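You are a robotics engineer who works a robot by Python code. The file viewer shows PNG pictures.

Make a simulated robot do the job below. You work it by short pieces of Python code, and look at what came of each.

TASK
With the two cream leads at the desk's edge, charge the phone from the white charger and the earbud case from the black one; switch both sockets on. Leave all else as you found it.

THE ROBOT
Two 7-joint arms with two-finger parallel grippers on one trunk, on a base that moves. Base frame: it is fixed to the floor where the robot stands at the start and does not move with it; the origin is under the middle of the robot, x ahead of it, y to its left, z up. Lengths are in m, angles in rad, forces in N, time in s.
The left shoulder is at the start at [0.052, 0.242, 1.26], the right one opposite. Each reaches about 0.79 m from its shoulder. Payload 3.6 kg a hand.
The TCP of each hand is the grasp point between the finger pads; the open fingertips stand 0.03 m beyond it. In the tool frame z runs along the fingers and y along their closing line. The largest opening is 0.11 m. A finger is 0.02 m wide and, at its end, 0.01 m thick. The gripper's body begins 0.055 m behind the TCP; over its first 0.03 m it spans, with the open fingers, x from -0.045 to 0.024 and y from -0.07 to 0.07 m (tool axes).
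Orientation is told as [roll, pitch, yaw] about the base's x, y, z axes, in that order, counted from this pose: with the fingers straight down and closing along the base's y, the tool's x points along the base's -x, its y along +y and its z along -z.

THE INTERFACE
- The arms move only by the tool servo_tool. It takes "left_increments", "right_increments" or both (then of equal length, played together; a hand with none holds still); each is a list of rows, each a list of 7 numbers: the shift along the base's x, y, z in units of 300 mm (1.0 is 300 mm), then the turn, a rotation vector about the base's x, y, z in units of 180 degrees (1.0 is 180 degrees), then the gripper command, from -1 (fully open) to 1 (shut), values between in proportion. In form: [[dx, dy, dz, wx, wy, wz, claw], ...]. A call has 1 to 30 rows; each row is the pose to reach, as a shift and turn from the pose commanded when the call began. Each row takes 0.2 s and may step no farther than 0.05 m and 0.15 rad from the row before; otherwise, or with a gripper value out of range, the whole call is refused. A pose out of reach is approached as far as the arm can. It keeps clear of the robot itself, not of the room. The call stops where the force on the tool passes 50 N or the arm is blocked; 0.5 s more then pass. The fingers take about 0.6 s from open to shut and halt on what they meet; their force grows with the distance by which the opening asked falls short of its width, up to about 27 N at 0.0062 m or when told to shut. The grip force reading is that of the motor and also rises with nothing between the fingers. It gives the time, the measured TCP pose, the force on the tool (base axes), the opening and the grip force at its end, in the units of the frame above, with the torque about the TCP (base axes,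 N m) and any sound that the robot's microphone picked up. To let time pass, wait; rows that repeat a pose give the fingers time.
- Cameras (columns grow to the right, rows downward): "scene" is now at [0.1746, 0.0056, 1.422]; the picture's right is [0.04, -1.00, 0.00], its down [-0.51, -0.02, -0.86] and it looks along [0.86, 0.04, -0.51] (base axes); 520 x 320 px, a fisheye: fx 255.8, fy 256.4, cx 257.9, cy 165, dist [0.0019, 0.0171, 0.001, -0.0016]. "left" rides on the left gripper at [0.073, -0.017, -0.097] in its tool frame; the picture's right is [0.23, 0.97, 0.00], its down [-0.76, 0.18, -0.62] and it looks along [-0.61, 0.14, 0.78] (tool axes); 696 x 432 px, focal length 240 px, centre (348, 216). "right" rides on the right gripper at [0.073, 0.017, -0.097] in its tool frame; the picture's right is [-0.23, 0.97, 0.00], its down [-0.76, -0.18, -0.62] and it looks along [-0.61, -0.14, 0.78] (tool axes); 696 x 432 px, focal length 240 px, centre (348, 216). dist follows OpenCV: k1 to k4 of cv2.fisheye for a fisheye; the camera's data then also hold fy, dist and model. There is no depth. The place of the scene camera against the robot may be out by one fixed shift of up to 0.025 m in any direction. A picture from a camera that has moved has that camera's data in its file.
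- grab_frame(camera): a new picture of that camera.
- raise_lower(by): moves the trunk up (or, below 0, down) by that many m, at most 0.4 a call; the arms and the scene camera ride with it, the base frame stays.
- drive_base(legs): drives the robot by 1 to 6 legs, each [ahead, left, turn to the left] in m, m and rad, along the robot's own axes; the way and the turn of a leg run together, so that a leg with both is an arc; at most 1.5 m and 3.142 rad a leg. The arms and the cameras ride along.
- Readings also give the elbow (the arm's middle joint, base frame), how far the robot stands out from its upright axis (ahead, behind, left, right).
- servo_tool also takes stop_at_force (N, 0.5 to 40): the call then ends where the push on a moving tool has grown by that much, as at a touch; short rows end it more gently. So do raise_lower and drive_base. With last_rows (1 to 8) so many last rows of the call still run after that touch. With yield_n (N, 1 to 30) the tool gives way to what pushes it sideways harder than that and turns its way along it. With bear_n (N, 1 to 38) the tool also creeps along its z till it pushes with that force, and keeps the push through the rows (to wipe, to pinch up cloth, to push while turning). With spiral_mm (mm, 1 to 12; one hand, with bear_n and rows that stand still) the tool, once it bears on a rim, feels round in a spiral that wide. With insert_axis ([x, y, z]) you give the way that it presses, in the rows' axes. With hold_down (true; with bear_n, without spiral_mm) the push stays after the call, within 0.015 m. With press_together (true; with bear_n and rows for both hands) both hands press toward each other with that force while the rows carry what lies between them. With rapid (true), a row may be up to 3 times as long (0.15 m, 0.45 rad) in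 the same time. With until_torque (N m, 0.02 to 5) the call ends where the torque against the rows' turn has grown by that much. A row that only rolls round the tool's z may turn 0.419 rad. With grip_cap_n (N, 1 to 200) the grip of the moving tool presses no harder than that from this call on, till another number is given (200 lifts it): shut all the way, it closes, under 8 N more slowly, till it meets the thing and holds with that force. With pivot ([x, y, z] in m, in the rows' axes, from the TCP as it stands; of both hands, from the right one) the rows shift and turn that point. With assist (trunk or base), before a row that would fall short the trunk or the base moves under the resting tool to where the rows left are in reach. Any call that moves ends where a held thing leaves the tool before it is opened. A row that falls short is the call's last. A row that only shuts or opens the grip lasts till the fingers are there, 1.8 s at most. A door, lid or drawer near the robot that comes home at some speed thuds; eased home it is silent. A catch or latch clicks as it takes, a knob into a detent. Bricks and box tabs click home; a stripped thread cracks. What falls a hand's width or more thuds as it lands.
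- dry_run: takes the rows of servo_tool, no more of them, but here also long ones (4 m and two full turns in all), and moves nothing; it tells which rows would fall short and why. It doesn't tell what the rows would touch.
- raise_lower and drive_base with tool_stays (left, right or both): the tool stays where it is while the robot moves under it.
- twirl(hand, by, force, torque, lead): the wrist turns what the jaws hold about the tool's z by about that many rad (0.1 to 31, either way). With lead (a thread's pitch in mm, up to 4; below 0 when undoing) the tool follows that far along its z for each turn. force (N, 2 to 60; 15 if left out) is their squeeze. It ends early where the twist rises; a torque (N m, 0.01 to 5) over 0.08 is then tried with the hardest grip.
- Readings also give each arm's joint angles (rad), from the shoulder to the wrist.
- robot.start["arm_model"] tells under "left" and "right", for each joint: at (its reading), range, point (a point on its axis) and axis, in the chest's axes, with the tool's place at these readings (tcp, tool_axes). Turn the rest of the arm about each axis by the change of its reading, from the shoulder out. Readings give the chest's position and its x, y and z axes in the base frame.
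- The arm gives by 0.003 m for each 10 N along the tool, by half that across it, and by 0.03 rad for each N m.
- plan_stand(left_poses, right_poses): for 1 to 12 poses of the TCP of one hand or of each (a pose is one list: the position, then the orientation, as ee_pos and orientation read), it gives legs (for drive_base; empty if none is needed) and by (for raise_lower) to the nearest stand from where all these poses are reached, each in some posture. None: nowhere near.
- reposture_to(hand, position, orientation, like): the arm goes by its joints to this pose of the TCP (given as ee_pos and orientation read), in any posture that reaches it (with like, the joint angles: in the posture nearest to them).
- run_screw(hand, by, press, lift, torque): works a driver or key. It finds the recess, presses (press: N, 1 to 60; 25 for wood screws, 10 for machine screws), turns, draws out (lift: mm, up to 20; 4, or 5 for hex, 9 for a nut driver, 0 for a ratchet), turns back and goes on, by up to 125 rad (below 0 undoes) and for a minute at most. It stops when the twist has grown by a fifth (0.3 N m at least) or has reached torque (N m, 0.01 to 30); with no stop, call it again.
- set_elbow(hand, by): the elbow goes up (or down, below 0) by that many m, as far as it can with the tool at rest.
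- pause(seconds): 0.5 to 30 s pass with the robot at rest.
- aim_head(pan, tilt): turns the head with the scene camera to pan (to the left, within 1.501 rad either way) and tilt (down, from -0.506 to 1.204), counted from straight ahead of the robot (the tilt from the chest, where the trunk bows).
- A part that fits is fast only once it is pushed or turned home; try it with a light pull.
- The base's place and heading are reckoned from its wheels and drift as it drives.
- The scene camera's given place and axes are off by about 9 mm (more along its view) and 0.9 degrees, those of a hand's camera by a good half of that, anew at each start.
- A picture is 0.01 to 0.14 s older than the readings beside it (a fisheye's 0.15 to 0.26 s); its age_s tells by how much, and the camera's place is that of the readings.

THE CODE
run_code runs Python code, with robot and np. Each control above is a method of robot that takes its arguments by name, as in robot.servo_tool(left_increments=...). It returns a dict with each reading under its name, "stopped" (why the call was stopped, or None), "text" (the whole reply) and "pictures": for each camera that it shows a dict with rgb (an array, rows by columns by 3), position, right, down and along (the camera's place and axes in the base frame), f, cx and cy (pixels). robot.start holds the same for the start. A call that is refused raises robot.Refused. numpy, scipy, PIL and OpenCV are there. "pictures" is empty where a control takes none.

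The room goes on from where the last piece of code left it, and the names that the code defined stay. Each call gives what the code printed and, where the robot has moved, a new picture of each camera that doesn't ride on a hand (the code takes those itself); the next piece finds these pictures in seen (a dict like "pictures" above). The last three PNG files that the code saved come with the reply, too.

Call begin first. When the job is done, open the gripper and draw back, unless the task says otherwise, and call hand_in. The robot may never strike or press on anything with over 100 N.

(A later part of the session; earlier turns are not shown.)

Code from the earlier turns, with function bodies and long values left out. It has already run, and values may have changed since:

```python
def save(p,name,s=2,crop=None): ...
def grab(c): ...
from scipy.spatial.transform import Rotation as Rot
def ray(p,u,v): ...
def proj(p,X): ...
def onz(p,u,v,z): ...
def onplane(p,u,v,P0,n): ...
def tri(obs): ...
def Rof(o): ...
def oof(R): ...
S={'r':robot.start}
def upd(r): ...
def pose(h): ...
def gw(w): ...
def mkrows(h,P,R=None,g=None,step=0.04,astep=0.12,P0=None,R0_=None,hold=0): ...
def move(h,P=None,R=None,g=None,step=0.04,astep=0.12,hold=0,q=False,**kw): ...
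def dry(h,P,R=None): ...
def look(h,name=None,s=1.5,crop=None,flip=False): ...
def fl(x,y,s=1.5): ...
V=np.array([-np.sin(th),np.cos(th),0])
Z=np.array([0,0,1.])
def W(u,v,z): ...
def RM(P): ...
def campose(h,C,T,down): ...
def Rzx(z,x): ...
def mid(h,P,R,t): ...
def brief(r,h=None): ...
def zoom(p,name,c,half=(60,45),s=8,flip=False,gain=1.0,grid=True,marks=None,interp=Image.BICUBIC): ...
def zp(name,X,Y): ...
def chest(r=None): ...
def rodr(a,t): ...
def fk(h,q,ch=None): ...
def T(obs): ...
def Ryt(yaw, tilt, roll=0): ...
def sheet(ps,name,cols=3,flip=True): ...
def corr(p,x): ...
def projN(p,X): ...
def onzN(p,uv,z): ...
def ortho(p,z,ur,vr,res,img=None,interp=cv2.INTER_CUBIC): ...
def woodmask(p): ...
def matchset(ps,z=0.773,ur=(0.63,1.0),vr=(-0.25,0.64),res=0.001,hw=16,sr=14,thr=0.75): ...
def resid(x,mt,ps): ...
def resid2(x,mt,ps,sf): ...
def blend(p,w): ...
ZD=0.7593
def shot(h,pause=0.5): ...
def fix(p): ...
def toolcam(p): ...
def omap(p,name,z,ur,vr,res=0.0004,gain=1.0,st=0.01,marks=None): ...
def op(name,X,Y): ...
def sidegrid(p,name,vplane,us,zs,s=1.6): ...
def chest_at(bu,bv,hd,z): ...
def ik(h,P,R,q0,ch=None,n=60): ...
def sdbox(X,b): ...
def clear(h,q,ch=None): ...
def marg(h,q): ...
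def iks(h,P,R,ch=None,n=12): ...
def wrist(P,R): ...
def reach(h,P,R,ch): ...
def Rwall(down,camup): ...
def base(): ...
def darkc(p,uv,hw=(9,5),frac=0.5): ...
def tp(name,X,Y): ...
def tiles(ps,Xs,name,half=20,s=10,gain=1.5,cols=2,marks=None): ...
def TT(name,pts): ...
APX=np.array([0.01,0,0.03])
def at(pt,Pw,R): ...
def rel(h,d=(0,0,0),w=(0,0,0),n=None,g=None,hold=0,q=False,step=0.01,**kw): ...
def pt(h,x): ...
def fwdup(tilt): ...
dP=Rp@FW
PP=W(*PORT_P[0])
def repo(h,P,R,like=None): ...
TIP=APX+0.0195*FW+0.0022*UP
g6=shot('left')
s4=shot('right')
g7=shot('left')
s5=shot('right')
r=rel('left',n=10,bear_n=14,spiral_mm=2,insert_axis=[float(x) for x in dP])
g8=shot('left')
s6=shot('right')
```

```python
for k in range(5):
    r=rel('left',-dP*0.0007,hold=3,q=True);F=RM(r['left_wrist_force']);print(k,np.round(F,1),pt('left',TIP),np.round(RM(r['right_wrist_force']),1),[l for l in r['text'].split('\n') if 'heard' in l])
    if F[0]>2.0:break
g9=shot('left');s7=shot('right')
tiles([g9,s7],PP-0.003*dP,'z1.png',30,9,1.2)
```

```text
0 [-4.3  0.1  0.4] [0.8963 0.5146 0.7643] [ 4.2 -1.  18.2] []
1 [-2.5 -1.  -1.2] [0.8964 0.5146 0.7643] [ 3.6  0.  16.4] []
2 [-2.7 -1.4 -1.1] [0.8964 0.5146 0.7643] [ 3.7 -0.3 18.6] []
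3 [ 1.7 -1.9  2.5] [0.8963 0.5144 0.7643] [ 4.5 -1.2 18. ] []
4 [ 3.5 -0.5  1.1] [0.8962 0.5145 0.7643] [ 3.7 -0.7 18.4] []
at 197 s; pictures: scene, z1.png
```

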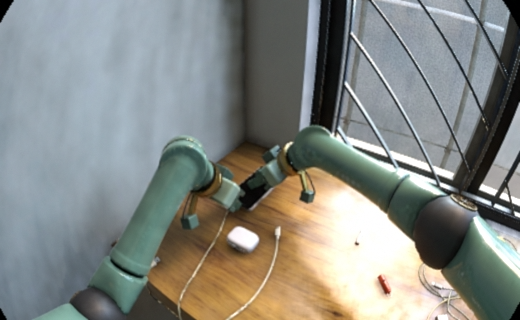

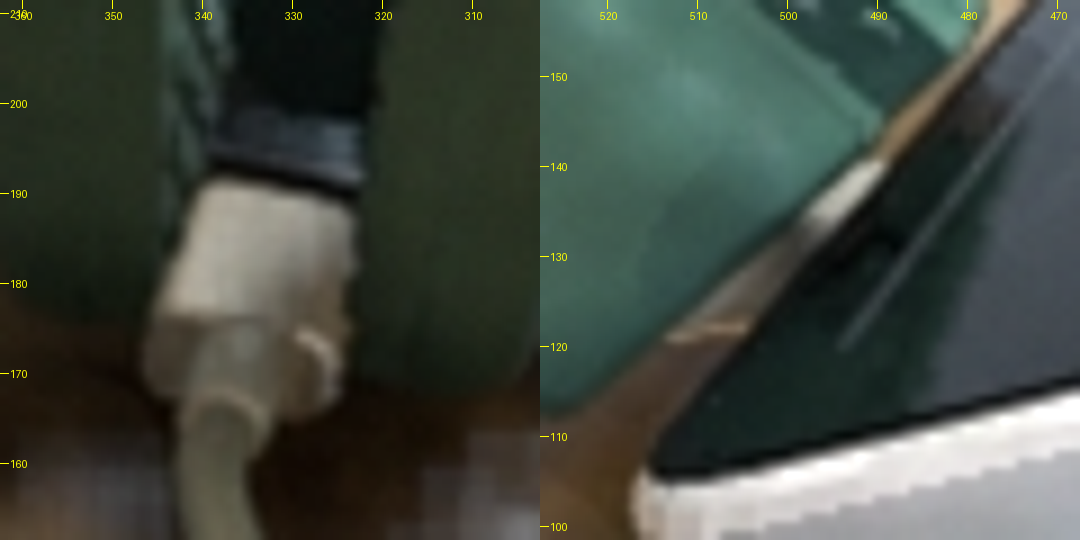

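```python
r=rel('left',dP*0.0012,hold=2)
r=rel('left',g=gw(0.013),hold=2,q=True)
r=rel('left',g=gw(0.022),hold=2)
r=rel('left',-dP*0.012+0.03*Z,step=0.006)
r=rel('right',0.008*Z,step=0.002,q=True)
r=rel('right',0.04*Z-0.05*V,step=0.02)
r=move('left',W(0.885,0.51,0.85),Ryt(0,10),g=gw(0.06))
g10=shot('left');save(dict(rgb=g10['rgb'][::-1,::-1]),'left.png',1.5)
omap(g10,'z1.png',ZD+0.006,(0.76,0.93),(0.36,0.57),0.0002)
```

```text
left uvz [0.8691 0.5167 0.7939] ori [-0.02, -0.558, -0.426] F(uvz) [ 2.9 -1.2  2. ] T [-0.04 -0.11  0.01] w 0.0096 ff 24.4 elb [0.51 0.5  0.83]
  t 197.7 stopped None []
left uvz [0.8694 0.5178 0.7942] ori [-0.021, -0.557, -0.425] F(uvz) [-1.4 -1.3  2.4] T [ 0.01 -0.06 -0.02] w 0.0217 ff 0.1 elb [0.51 0.5  0.83]
  t 200.1 stopped None []
left uvz [0.8555 0.5173 0.8226] ori [-0.021, -0.555, -0.424] F(uvz) [-0.1 -0.  -0.8] T [0.01 0.   0.04] w 0.0223 ff 0.0 elb [0.51 0.5  0.83]
  t 201.6 stopped None []
right uvz [0.9744 0.4512 0.8358] ori [0.002, -0.737, 1.105] F(uvz) [-1.6 -0.6 -0.2] T [0.03 0.   0.03] w 0.0303 ff 0.1 elb [0.85 0.06 0.99]
  t 204.1 stopped None []
left uvz [0.8856 0.5092 0.8503] ori [0.006, -0.173, -0.373] F(uvz) [-0.5 -0.2 -0.4] T [0.01 0.   0.02] w 0.0603 ff 0.0 elb [0.59 0.48 0.92]
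  t 205.9 stopped None []
at 206 s; pictures: scene, left.png, z1.png
```

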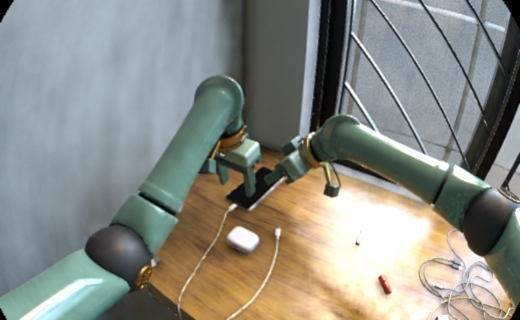

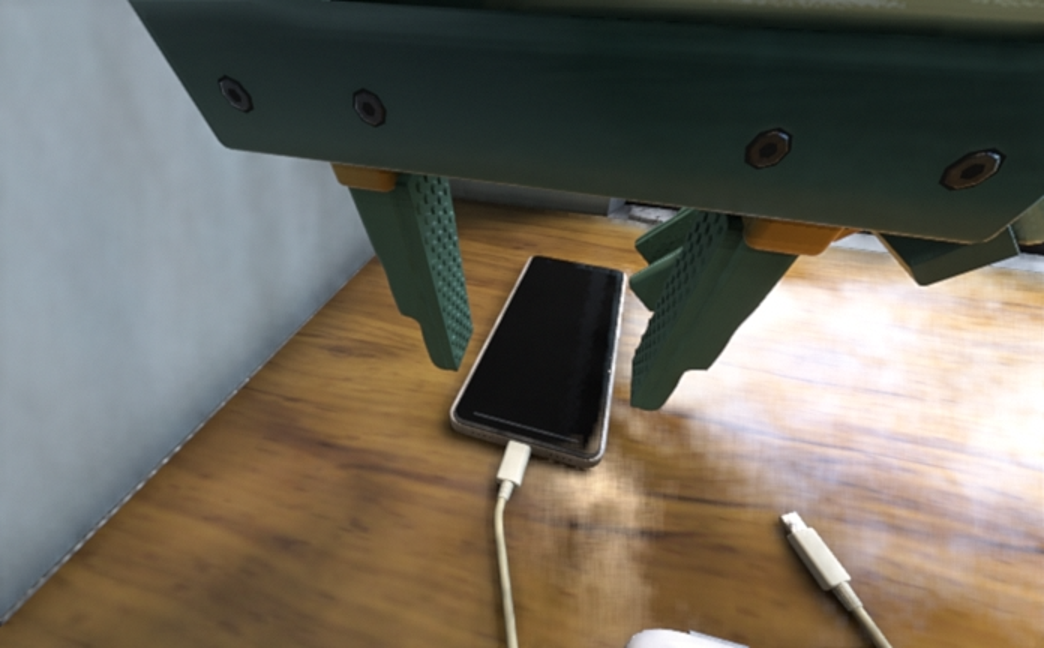

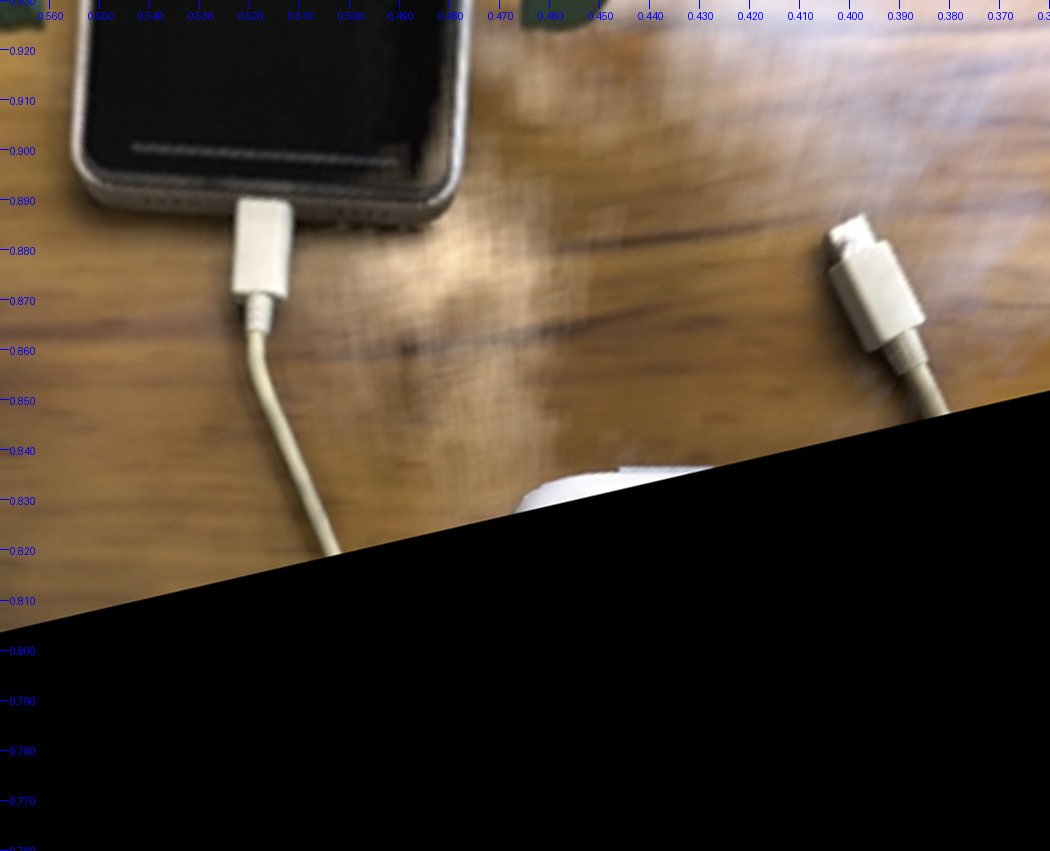

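```python
r=move('right',W(0.90,0.18,0.93),Ryt(60,25))
cs_=[]
for (u,v,z,yaw,tilt) in [(0.875,0.40,0.83,25,15),(0.85,0.39,0.835,40,-5),(0.79,0.44,0.835,25,35),(0.78,0.44,0.83,-25,35),(0.785,0.44,0.825,0,48),(0.80,0.44,0.85,0,0)]:
    r=move('left',W(u,v,z),Ryt(yaw,tilt),g=-1); cs_.append(shot('left'))
sheet(cs_,'sheet.png',2)
tiles(cs_[2:6],W(0.786,0.439,0.768),'z1.png',30,8,2.0)
tiles([cs_[0],cs_[1],g10,cs_[5]],W(0.87,0.395,0.765),'z2.png',40,6,1.0)
```

```text
right uvz [0.9015 0.1758 0.9291] ori [0.002, -0.439, 0.674] F(uvz) [-0.6 -0.3 -0.5] T [0.01 0.04 0.05] w 0.0303 ff 0.1 elb [ 0.83 -0.18  1.08]
  t 208.5 stopped None []
left uvz [0.8747 0.4002 0.8277] ori [-0.001, -0.264, 0.057] F(uvz) [ 0.5  0.2 -1.3] T [-0.04  0.02 -0.03] w 0.1099 ff 0.1 elb [0.58 0.45 0.89]
  t 209.8 stopped None []
left uvz [0.8497 0.3896 0.8374] ori [0.002, 0.087, 0.329] F(uvz) [0.8 0.1 0. ] T [ 0.02 -0.    0.01] w 0.1099 ff 0.0 elb [0.6  0.48 0.94]
  t 211.6 stopped None []
left uvz [0.7912 0.4413 0.8349] ori [0.008, -0.612, 0.053] F(uvz) [ 0.7  0.3 -0.1] T [-0.02  0.02  0.  ] w 0.1099 ff 0.1 elb [0.5  0.57 0.87]
  t 213.8 stopped None []
left uvz [0.7807 0.4324 0.8319] ori [-0.015, -0.618, -0.764] F(uvz) [-0.4  0.1  0.4] T [ 0.03 -0.02  0.  ] w 0.1099 ff 0.0 elb [0.44 0.6  0.86]
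  t 217.3 stopped stopped in row 8 (left hand): the arm was blocked (forearm on something outside); the commanded pose is now the measured one ['the left forearm leant on something, up to 54 N', 'hardest press of base, trunk or arm so far: 52 N', 'stops so far: 1', 'stopped in row 8 (left hand): the arm was blocked (forearm on something outside); the commanded pose is now the measured one']
left uvz [0.7844 0.4383 0.825 ] ori [-0.007, -0.842, -0.374] F(uvz) [-0.3  0.7  0.2] T [ 0.   -0.01  0.01] w 0.1099 ff 0.1 elb [0.42 0.58 0.83]
  t 218.9 stopped None ['hardest press of base, trunk or arm so far: 52 N', 'stops so far: 1']
left uvz [0.801  0.4417 0.851 ] ori [-0.001, 0.007, -0.372] F(uvz) [-0.3 -0.2 -1.1] T [ 0.01  0.02 -0.06] w 0.1099 ff 0.0 elb [0.56 0.57 0.96]
  t 221.3 stopped None ['hardest press of base, trunk or arm so far: 52 N', 'stops so far: 1']
at 222 s; hardest press of base, trunk or arm so far: 52 N; pictures: scene, sheet.png, z1.png, z2.png
```

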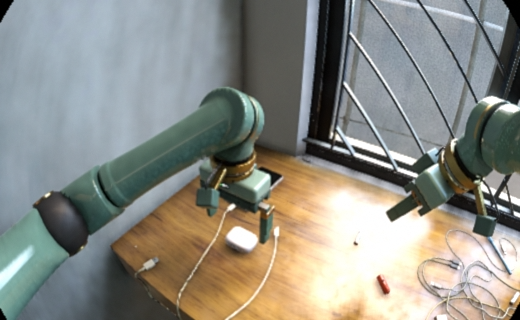

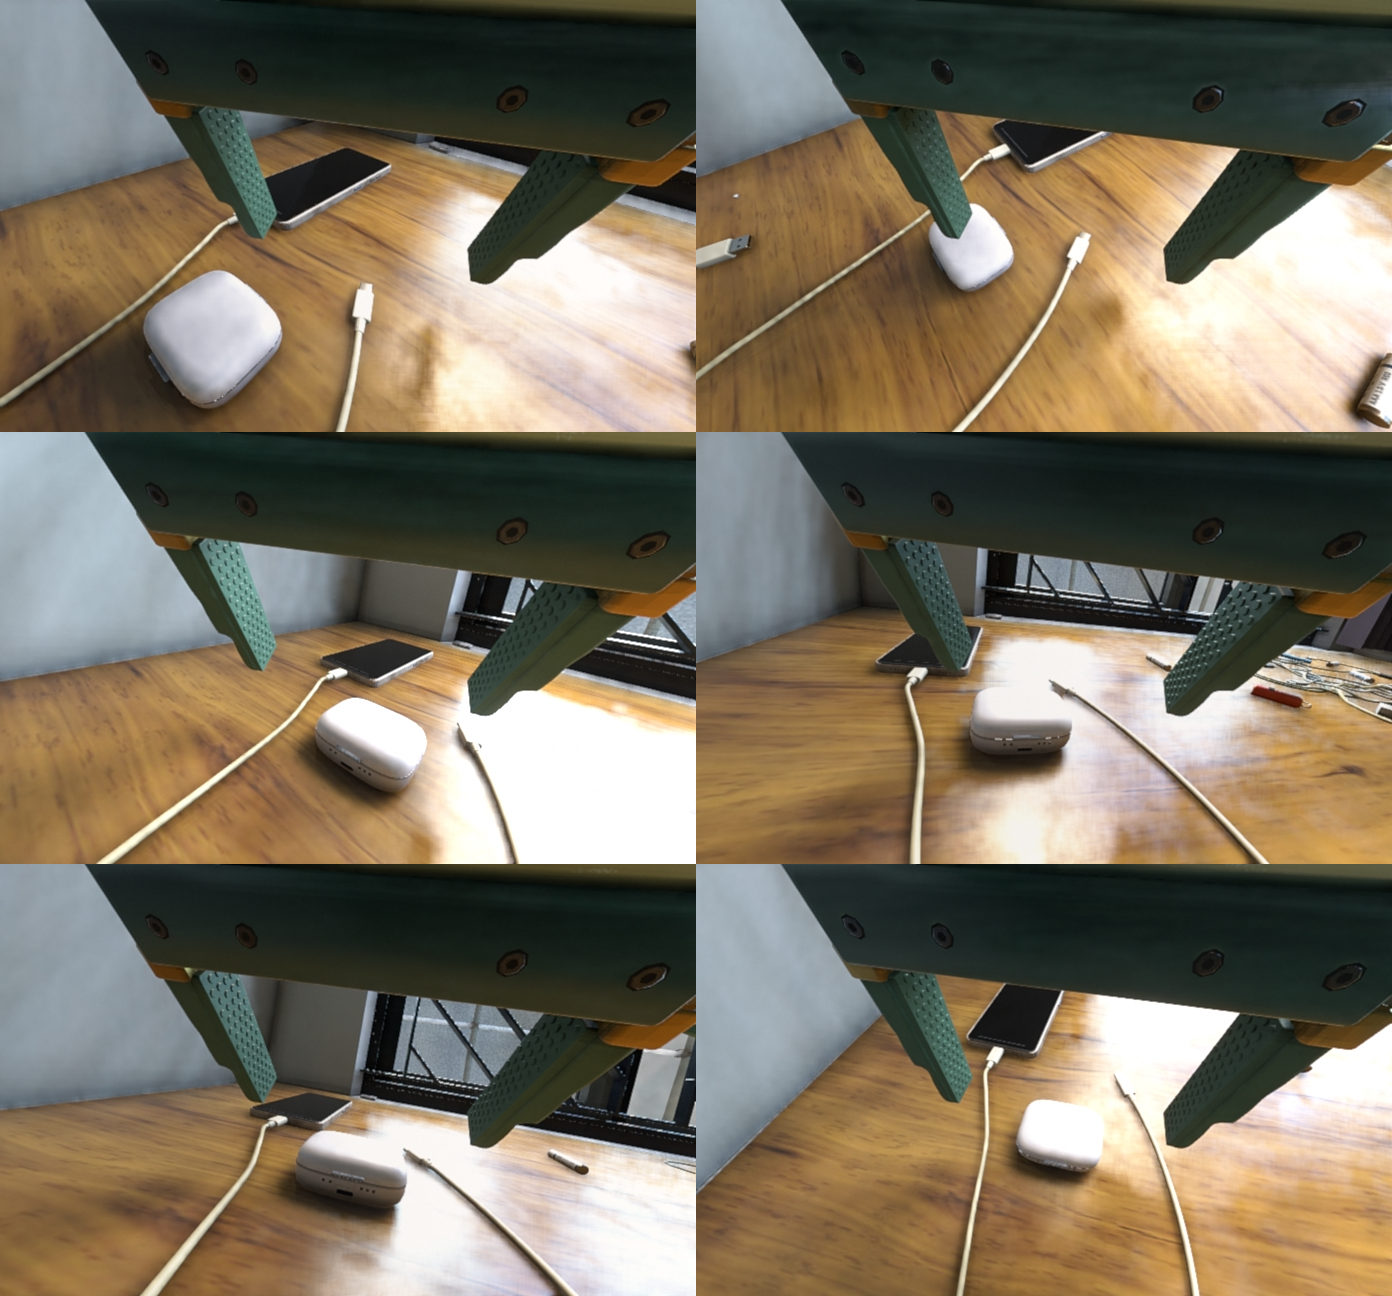

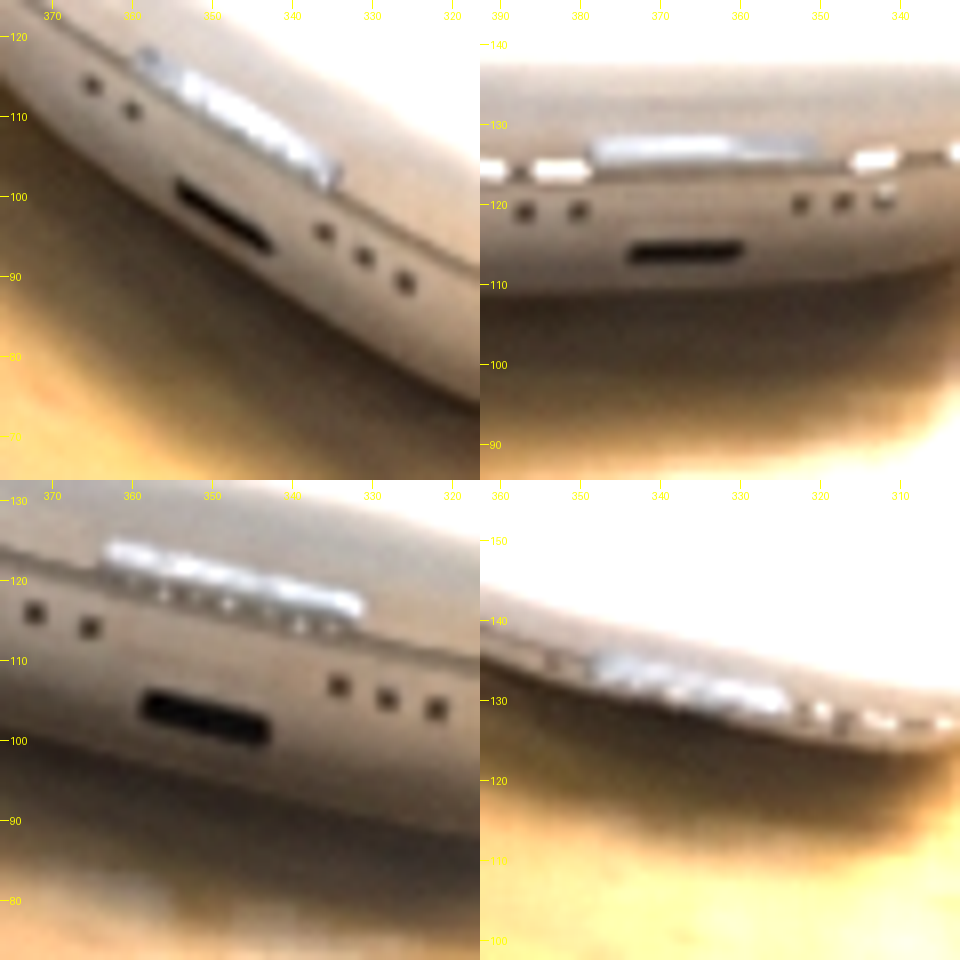

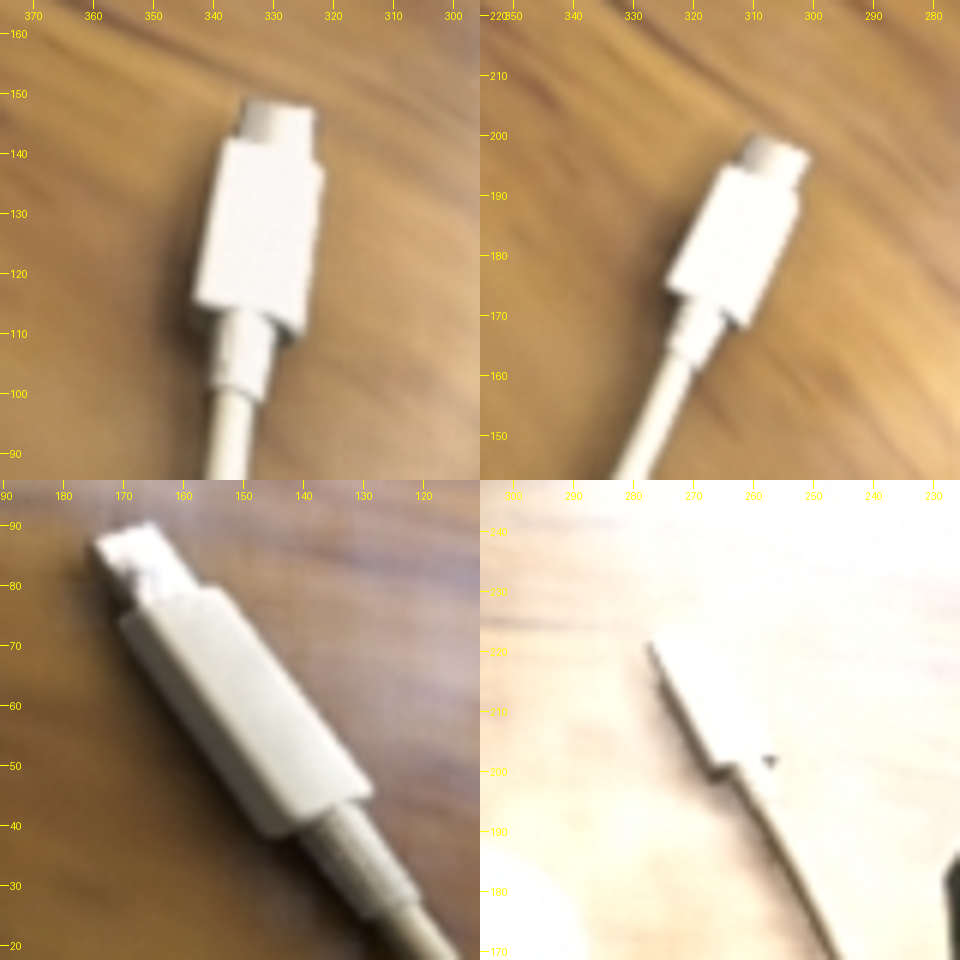

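```python
def elb(h='left'): return RM(S['r'][h+'_elbow'])
def tuck(vmax=0.52,q=False):
    for i in range(4):
        e=elb()
        if e[1]<=vmax: break
        r=upd(robot.set_elbow(hand='left',by=-0.04))
        if not q: print('  tuck',np.round(e,3),'->',np.round(elb(),3))
        if elb()[1]>e[1]-0.003: break
def smove(P=None,R=None,g=None,seg=0.03,aseg=0.15,step=0.03,vmax=0.53,h='left',**kw):
    p,Rc=pose(h);P=p if P is None else np.asarray(P);R=Rc if R is None else R
    n=max(1,int(np.ceil(max(np.linalg.norm(P-p)/seg,np.linalg.norm(Rot.from_matrix(R@Rc.T).as_rotvec())/aseg))))
    for i in range(n):
        tuck(vmax)
        if elb()[1]>0.565: print('ELBOW TOO NEAR WALL',elb());return None
        r=move(h,*mid(h,P,R,1/(n-i)),g=g,step=step,q=True,**kw)
        if r['stopped'] or 'out of reach' in r['text']: brief(r,h);return None
    brief(r,h);return r
tuck(0.50);print(base(),S['r']['left_joint angles'])
PORT_C=TT('z1.png',[(223,217),(686,252),(205,718)]);print('case port',PORT_C)
for nm,pts in dict(d1=[(93,85),(525,213),(36,613)],d5=[(405,282),(884,204),(437,709)]).items(): print(nm,TT('z1.png',pts))
for nm,pts in dict(RL=[(194,300),(665,287),(283,824)],RR=[(305,333),(746,326),(373,792)],FL=[(225,139),(724,165),(133,610)],FR=[(324,172),(800,200),(222,588)],TL=[(246,99),(753,134),(93,543)],TR=[(315,108),(810,156),(153,522)]).items():
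    print(nm,TT('z2.png',pts))
omap(cs_[5],'z1.png',ZD+0.016,(0.76,0.86),(0.39,0.49),0.00015)
```

```text
tuck [0.557 0.572 0.955] -> [0.559 0.545 0.923]
  tuck [0.559 0.545 0.923] -> [0.558 0.547 0.924]
(np.float64(0.33094350796999183), np.float64(0.11510015001083174), np.float64(29.063042895726873)) [1.361, 0.154, -0.881, 1.484, 2.22, -2.824, 1.761]
case port (array([0.7869, 0.441 , 0.7667]), [array([ 0.3, -0.9]), array([-0.1,  1.3]), array([ 0.4, -0.4])])
d1 (array([0.7866, 0.4523, 0.7707]), [array([ 0.3, -0.8]), array([-0.3,  1.5]), array([ 0.6, -0.6])])
d5 (array([0.7863, 0.4276, 0.7709]), [array([ 0.4, -1.2]), array([-0.1,  1.6]), array([ 0.3, -0.6])])
RL (array([0.8613, 0.3942, 0.7649]), [array([ 0.6, -1.4]), array([-0.6,  1.1]), array([-0.4, -0.2])])
RR (array([0.8658, 0.3845, 0.7644]), [array([ 0.4, -0.7]), array([-0.8,  0.9]), array([-0.4, -0.9])])
FL (array([0.8776, 0.4022, 0.7652]), [array([ 0.6, -1.1]), array([-0.5,  0.8]), array([-0.3, -0.1])])
FR (array([0.8818, 0.3924, 0.7649]), [array([ 0.4, -0. ]), array([-0.7,  0.3]), array([-0.2, -0.7])])
TL (array([0.884 , 0.4037, 0.7643]), [array([ 0.4, -0.9]), array([-0.5,  0.9]), array([-0.3, -0.3])])
TR (array([0.8875, 0.3969, 0.7646]), [array([ 0.1, -1.1]), array([-0.4,  1.1]), array([-0.3, -0.5])])
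at 223 s; hardest press of base, trunk or arm so far: 52 N; pictures: scene, z1.png
```

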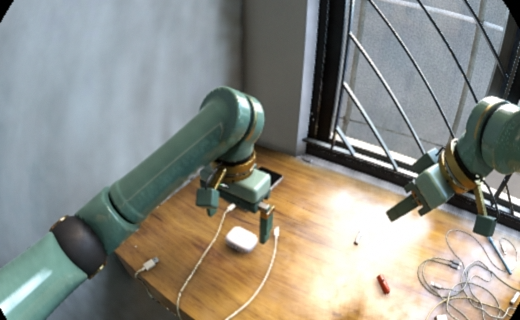

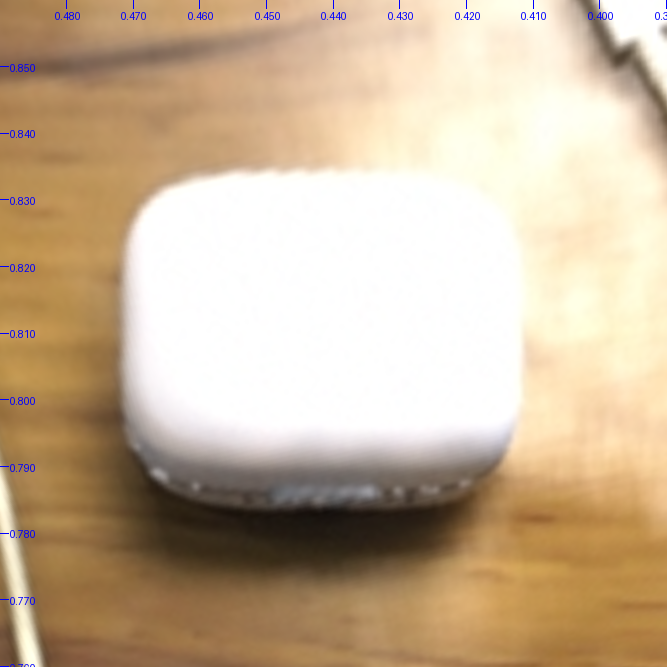

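```python
r=smove(W(0.83,0.41,0.85),Ryt(5,25),vmax=0.55)
tuck(0.50)
Rg=Ryt(26.2,45);FW,UP=fwdup(45);d2=Rg@FW
Ag=W(0.8797,0.3983,ZD)-0.0155*d2
r=smove(at(APX,Ag+0.045*Z,Rg),Rg,g=gw(0.022),vmax=0.5)
r=smove(at(APX,Ag+0.012*Z,Rg),Rg,step=0.01,vmax=0.5);print(S['r']['left_joint angles'])
g1=shot('left');print(RM(g1['tcp']+g1['R']@APX),RM(Ag))
zoom(g1,'z1.png',proj(g1,Ag),(60,50),8,True,1.0,marks=[proj(toolcam(g1),[x,y*g1['w']/2,0.03]) for x in(-.01,.01) for y in (-1,1)]+[proj(g1,W(*x)) for x in [(0.8613,0.3942,0.7649),(0.8658,0.3845,0.7644),(0.8776,0.4022,0.7652),(0.8818,0.3924,0.7649)]])
```

```text
left uvz [0.8314 0.4094 0.8525] ori [-0.001, -0.44, -0.293] F(uvz) [ 0.4 -0.3  0.1] T [0.02 0.01 0.01] w 0.1099 ff 0.1 elb [0.54 0.52 0.87]
  t 226.1 stopped None ['hardest press of base, trunk or arm so far: 52 N', 'stops so far: 1']
  tuck [0.535 0.522 0.87 ] -> [0.538 0.44  0.832]
left uvz [0.8542 0.3844 0.8325] ori [-0.008, -0.78, 0.082] F(uvz) [-0.5  0.1  0. ] T [ 0.    0.02 -0.01] w 0.0221 ff 0.0 elb [0.52 0.44 0.82]
  t 231.2 stopped None ['hardest press of base, trunk or arm so far: 52 N', 'stops so far: 1']
left uvz [0.8549 0.3866 0.8003] ori [0.009, -0.79, 0.08] F(uvz) [ 0.4 -0.3 -0.6] T [ 0.    0.   -0.02] w 0.0221 ff 0.0 elb [0.5  0.45 0.81]
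  t 232.7 stopped None ['hardest press of base, trunk or arm so far: 52 N', 'stops so far: 1']
[0.89, -0.026, -0.878, 1.735, 0.504, -1.972, 1.471]
[0.8675 0.3923 0.7713] [0.8658 0.3915 0.7593]
at 233 s; hardest press of base, trunk or arm so far: 52 N; pictures: scene, z1.png
```

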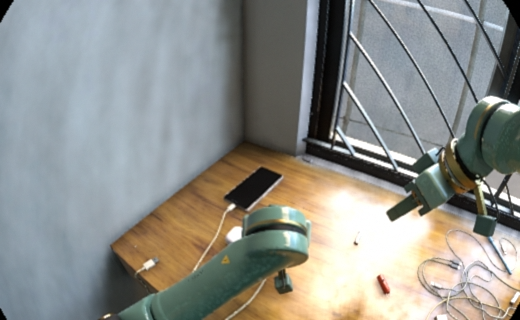

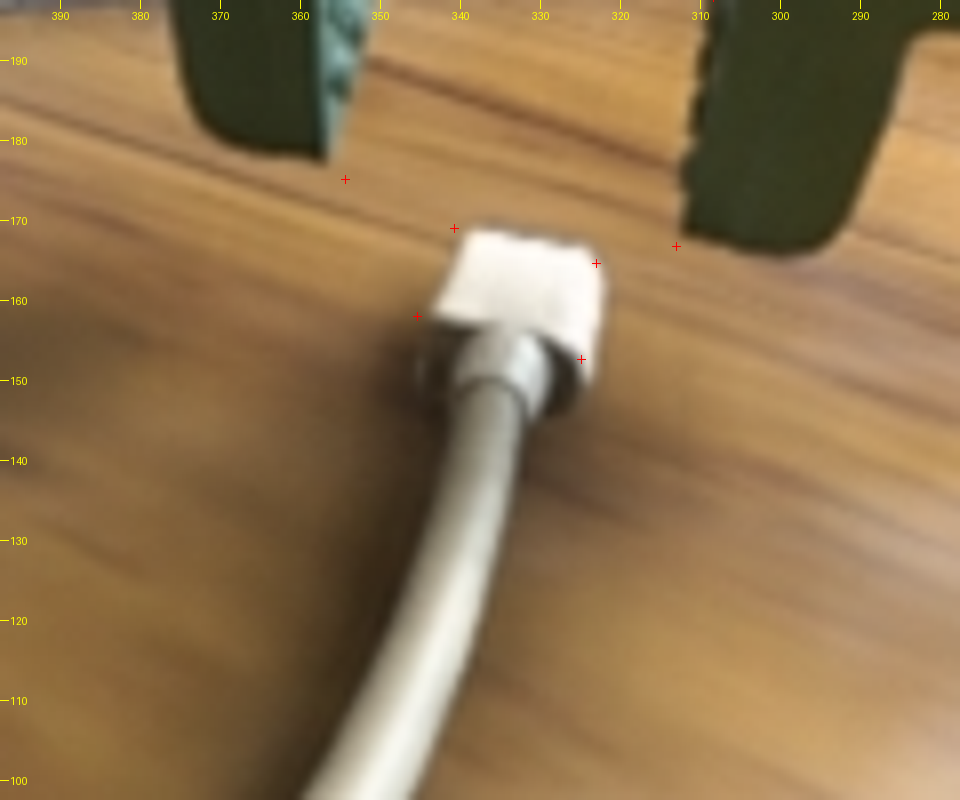

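```python
r=rel('left',W(-0.0012,-0.002,-0.007))
r=rel('left',W(0,0,-0.009),n=18,stop_at_force=3);print(pt('left',APX))
r=rel('left',W(0,0,0.0004),hold=1)
r=move('right',W(0.95,0.29,0.83),Ryt(105,38),g=-1,step=0.03)
g2=shot('left');s1=shot('right')
tiles([g2,s1],Ag+0.005*d2+0.003*Z,'z1.png',36,8,1.0,marks=[g2['tcp']+g2['R']@APX])
print(RM(g2['tcp']+g2['R']@APX))
```

```text
left uvz [0.8525 0.3841 0.7925] ori [0.008, -0.789, 0.08] F(uvz) [ 0.1 -0.1 -0.5] T [-0.02 -0.02 -0.03] w 0.0221 ff 0.1 elb [0.5  0.45 0.81]
  t 233.6 stopped None ['hardest press of base, trunk or arm so far: 52 N', 'stops so far: 1']
left uvz [0.8526 0.3828 0.7886] ori [0.008, -0.789, 0.08] F(uvz) [-1.4 -1.   1.9] T [-0.03 -0.   -0.03] w 0.0219 ff 0.0 elb [0.5  0.46 0.81]
  t 236.4 stopped stopped in row 11 (left hand): the force on the tool changed by as much as was asked; the commanded pose now lies on the row's line, as far along as the tool got ['hardest press of base, trunk or arm so far: 52 N', 'stops so far: 1', "stopped in row 11 (left hand): the force on the tool changed by as much as was asked; the commanded pose now lies on the row's line, as far along as the tool got"]
[0.8653 0.3893 0.7604]
left uvz [0.8529 0.3852 0.7884] ori [0.008, -0.789, 0.08] F(uvz) [ 0.6 -0.1  0. ] T [ 0.03 -0.01  0.03] w 0.0219 ff 0.1 elb [0.5  0.46 0.81]
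  t 236.8 stopped None ['hardest press of base, trunk or arm so far: 52 N', 'stops so far: 1']
right uvz [0.9492 0.2903 0.8289] ori [0.004, -0.666, 1.458] F(uvz) [0.6 0.2 0. ] T [ 0.01 -0.02 -0.04] w 0.1102 ff 0.1 elb [ 0.86 -0.08  0.99]
  t 238.7 stopped None ['hardest press of base, trunk or arm so far: 52 N', 'stops so far: 1']
[0.8649 0.3905 0.76  ]
at 240 s; hardest press of base, trunk or arm so far: 52 N; pictures: scene, z1.png
```

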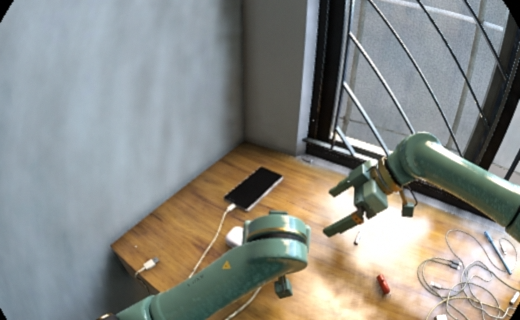

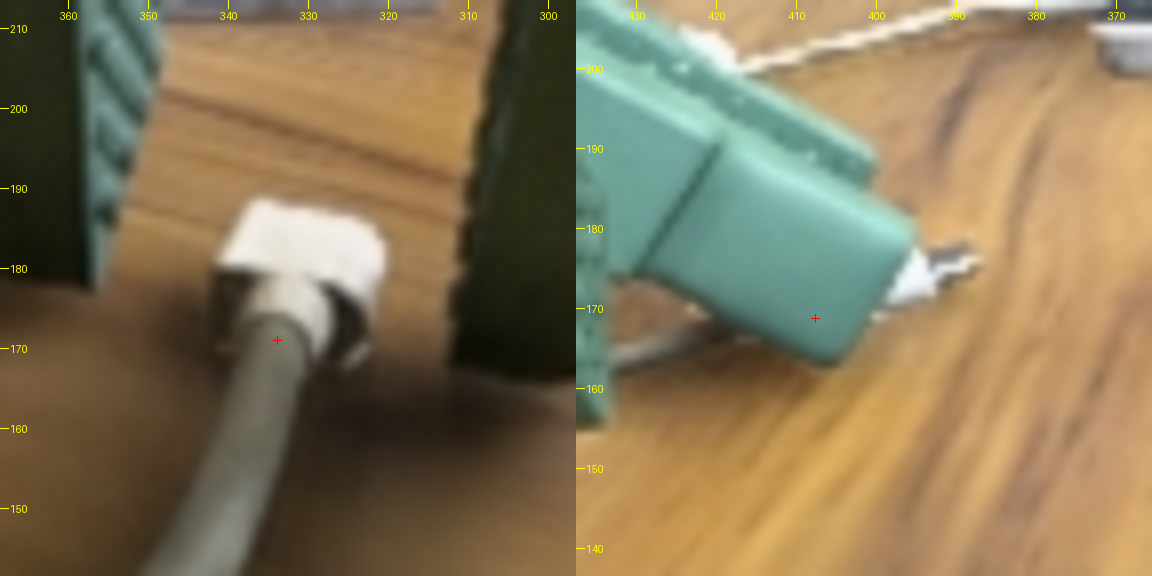

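```python
r=rel('left',W(0.0004,-0.0006,0),hold=1,q=True)
for w_ in (0.017,0.013,0.009):
    r=rel('left',g=gw(w_),hold=1,q=True)
r=rel('left',g=1,hold=3)
g3=shot('left')
r=rel('left',W(0,0,0.03),step=0.004)
g4=shot('left');s2=shot('right')
TIP=APX+0.0224*FW+0.0022*UP
tipw=g4['tcp']+g4['R']@TIP
tiles([toolcam(g3),toolcam(g4),s2],[TIP-0.012*FW,TIP-0.012*FW,tipw],'z1.png',24,9,1.0,3,marks=([TIP],[TIP],[tipw,tipw-0.0067*d2,tipw-0.025*d2]))
```

```text
left uvz [0.8533 0.3818 0.789 ] ori [0.004, -0.788, 0.08] F(uvz) [-1.2 -0.2  2.5] T [ 0.05 -0.04  0.  ] w 0.0096 ff 26.4 elb [0.5  0.45 0.81]
  t 243.7 stopped None ['hardest press of base, trunk or arm so far: 52 N', 'stops so far: 1']
left uvz [0.8544 0.3821 0.8185] ori [0.003, -0.788, 0.076] F(uvz) [-0.1 -0.9  0.5] T [ 0.    0.   -0.04] w 0.0096 ff 27.5 elb [0.51 0.45 0.81]
  t 246.2 stopped None ['hardest press of base, trunk or arm so far: 52 N', 'stops so far: 1']
at 247 s; hardest press of base, trunk or arm so far: 52 N; pictures: scene, z1.png
```

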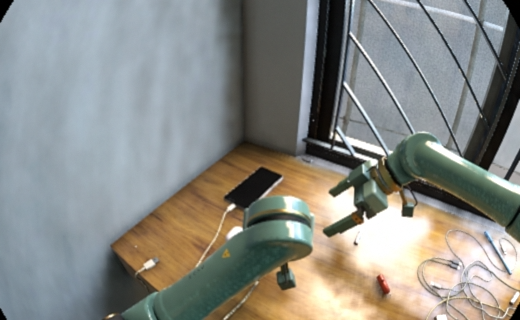

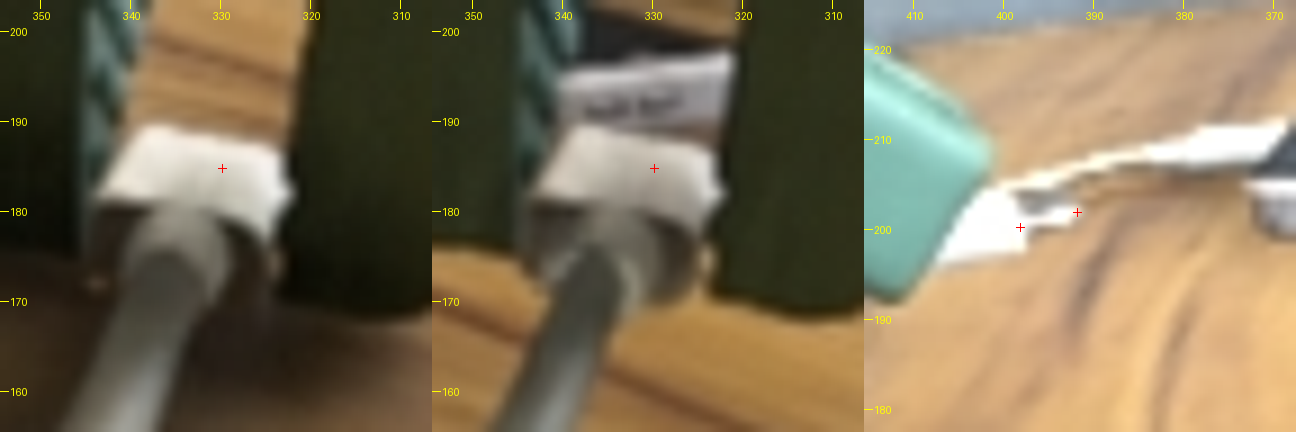

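```python
Rc_=Ryt(-0.3,45);dC=Rc_@FW;PC=W(*PORT_C[0])
R1=Ryt(12,45)
r=smove(at(TIP,W(0.80,0.385,0.796),R1),R1,step=0.01,vmax=0.5)
r=smove(at(TIP,W(0.768,0.42,0.79),Rc_),Rc_,step=0.01,vmax=0.5)
g5=shot('left')
r=smove(at(TIP,PC-0.018*dC+0.006*Z,Rc_),Rc_,step=0.01,vmax=0.5);print(S['r']['left_joint angles'])
g6=shot('left')
tiles([g5,g6],PC-0.003*dC,'z1.png',40,7,1.6,marks=[PC])
```

```text
left uvz [0.7623 0.3782 0.8215] ori [-0.003, -0.789, -0.164] F(uvz) [-0.4  0.6 -0.2] T [-0.03 -0.04 -0.01] w 0.0096 ff 27.2 elb [0.44 0.48 0.78]
  t 251.7 stopped None ['hardest press of base, trunk or arm so far: 52 N', 'stops so far: 1']
  tuck [0.417 0.515 0.785] -> [0.408 0.442 0.759]
left uvz [0.7331 0.4211 0.8144] ori [0.001, -0.784, -0.383] F(uvz) [-0.6 -0.1  0. ] T [-0.02 -0.03 -0.01] w 0.0096 ff 27.3 elb [0.38 0.48 0.76]
  t 255.1 stopped None ['hardest press of base, trunk or arm so far: 52 N', 'stops so far: 1']
left uvz [0.7317 0.441  0.8004] ori [-0.001, -0.783, -0.385] F(uvz) [-0.5 -0.5 -0.6] T [-0.01  0.01  0.02] w 0.0096 ff 26.9 elb [0.37 0.49 0.76]
  t 257.1 stopped None ['hardest press of base, trunk or arm so far: 52 N', 'stops so far: 1']
[0.503, 0.262, -0.497, 2.279, 0.859, -1.857, 0.78]
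at 258 s; hardest press of base, trunk or arm so far: 52 N; pictures: scene, z1.png
```

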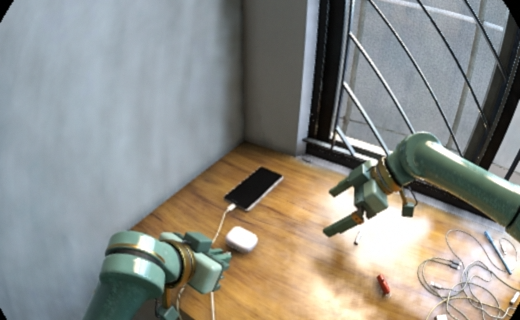

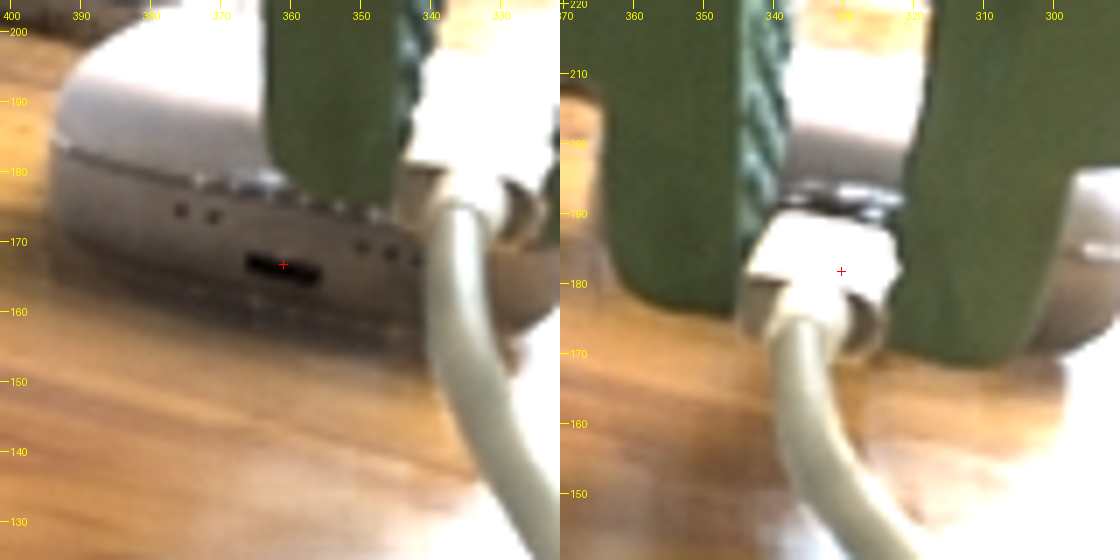

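```python
r=smove(at(TIP,PC-0.007*dC,Rc_),Rc_,step=0.004,vmax=0.5,hold=1)
r=move('right',W(0.88,0.29,0.85),Ryt(95,42),step=0.03)
r=move('right',W(0.795,0.325,0.812),Ryt(88,46),step=0.02)
g7=shot('left');s3=shot('right')
tipw=g7['tcp']+g7['R']@TIP;print(RM(tipw),pt('left',TIP))
save(dict(rgb=s3['rgb'][::-1,::-1]),'right.png',1.5)
tiles([g7,s3],PC-0.004*dC,'z1.png',28,10,1.1,marks=[PC,tipw,tipw-0.0067*dC])
```

```text
left uvz [0.741  0.4419 0.7916] ori [0.001, -0.783, -0.384] F(uvz) [ 0.1  0.1 -0.3] T [-0.04  0.06  0.05] w 0.0096 ff 26.8 elb [0.37 0.49 0.76]
  t 258.9 stopped None ['hardest press of base, trunk or arm so far: 52 N', 'stops so far: 1']
right uvz [0.8826 0.291  0.8523] ori [0.001, -0.734, 1.283] F(uvz) [-0.4  0.2 -0.1] T [-0.01 -0.01 -0.01] w 0.1102 ff 0.1 elb [ 0.85 -0.12  1.01]
  t 260.2 stopped None ['hardest press of base, trunk or arm so far: 52 N', 'stops so far: 1']
right uvz [0.7929 0.3257 0.8122] ori [-0.003, -0.806, 1.16] F(uvz) [ 0.7 -0.6  0.2] T [ 0.03 -0.05 -0.04] w 0.1102 ff 0.1 elb [ 0.85 -0.1   0.96]
  t 261.8 stopped None ['hardest press of base, trunk or arm so far: 52 N', 'stops so far: 1']
[0.7772 0.4418 0.7653] [0.7774 0.4416 0.7656]
at 263 s; hardest press of base, trunk or arm so far: 52 N; pictures: scene, right.png, z1.png
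```

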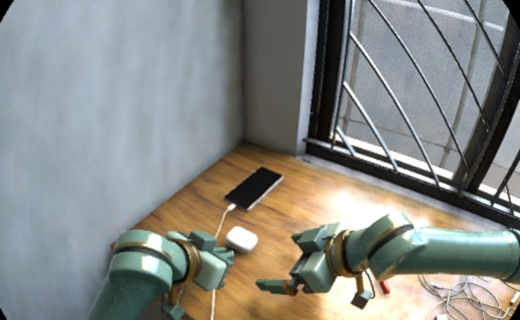

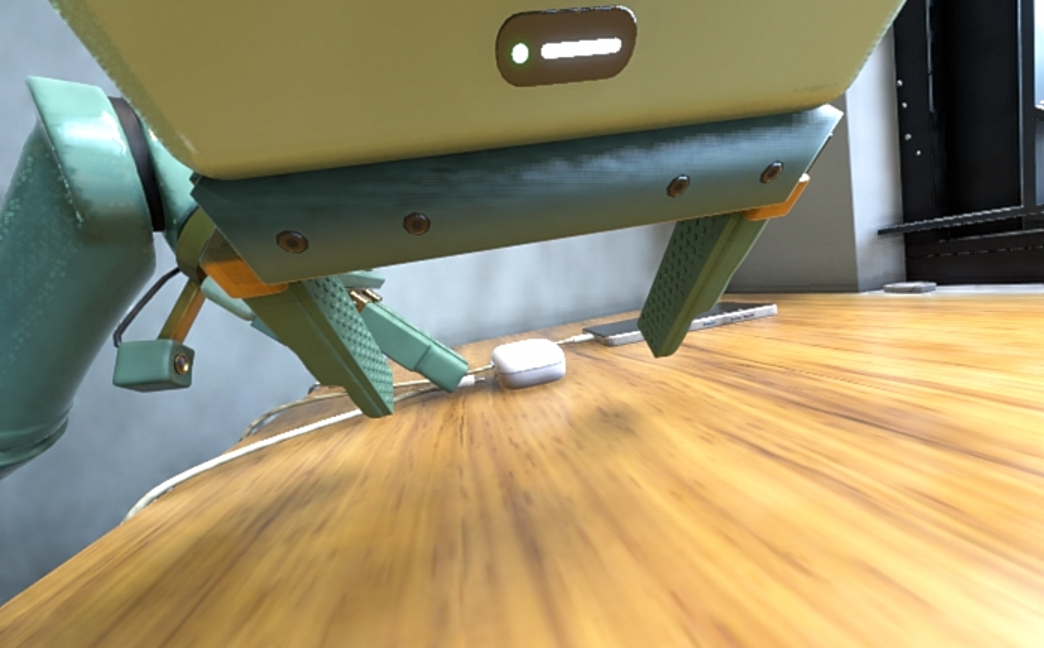

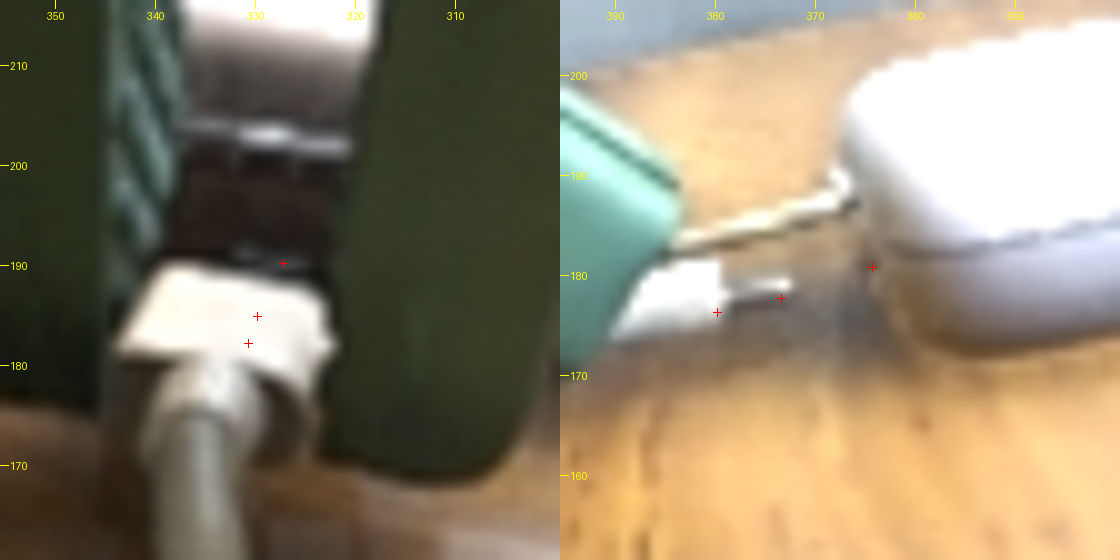

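```python
Rh=Ryt(150,28)
r=move('right',W(0.87,0.33,0.87),Ryt(105,38),g=gw(0.012),step=0.03)
dry('right',at(APX,W(0.811,0.441,0.80),Rh),Rh)
r=move('right',at(APX,W(0.83,0.42,0.84),Rh),Rh,step=0.03)
r=move('right',at(APX,W(0.811,0.441,0.795),Rh),Rh,step=0.015);print(r['right_joint angles'])
s4=shot('right');save(dict(rgb=s4['rgb'][::-1,::-1]),'right.png',1.5)
```

```text
right uvz [0.8726 0.3255 0.8718] ori [-0.005, -0.658, 1.464] F(uvz) [-0.5  0.2  0.5] T [-0.01 -0.01 -0.01] w 0.0117 ff 0.1 elb [ 0.86 -0.07  1.02]
  t 264.1 stopped None ['hardest press of base, trunk or arm so far: 52 N', 'stops so far: 1']
every row is in reach
right uvz [0.8318 0.4213 0.8678] ori [0.007, -0.492, 2.241] F(uvz) [-0.1  0.2 -0.3] T [ 0.   -0.01  0.04] w 0.0117 ff 0.1 elb [0.84 0.1  1.03]
  t 265.9 stopped None ['hardest press of base, trunk or arm so far: 52 N', 'stops so far: 1']
right uvz [0.8158 0.4366 0.8261] ori [0.0, -0.486, 2.245] F(uvz) [ 0.5  0.3 -0.4] T [-0.01  0.04  0.  ] w 0.0117 ff 0.1 elb [0.83 0.11 1.01]
  t 267.0 stopped None ['hardest press of base, trunk or arm so far: 52 N', 'stops so far: 1']
[1.689, 0.106, -1.484, 1.054, 2.339, -1.635, -0.737]
at 268 s; hardest press of base, trunk or arm so far: 52 N; pictures: scene, right.png
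```

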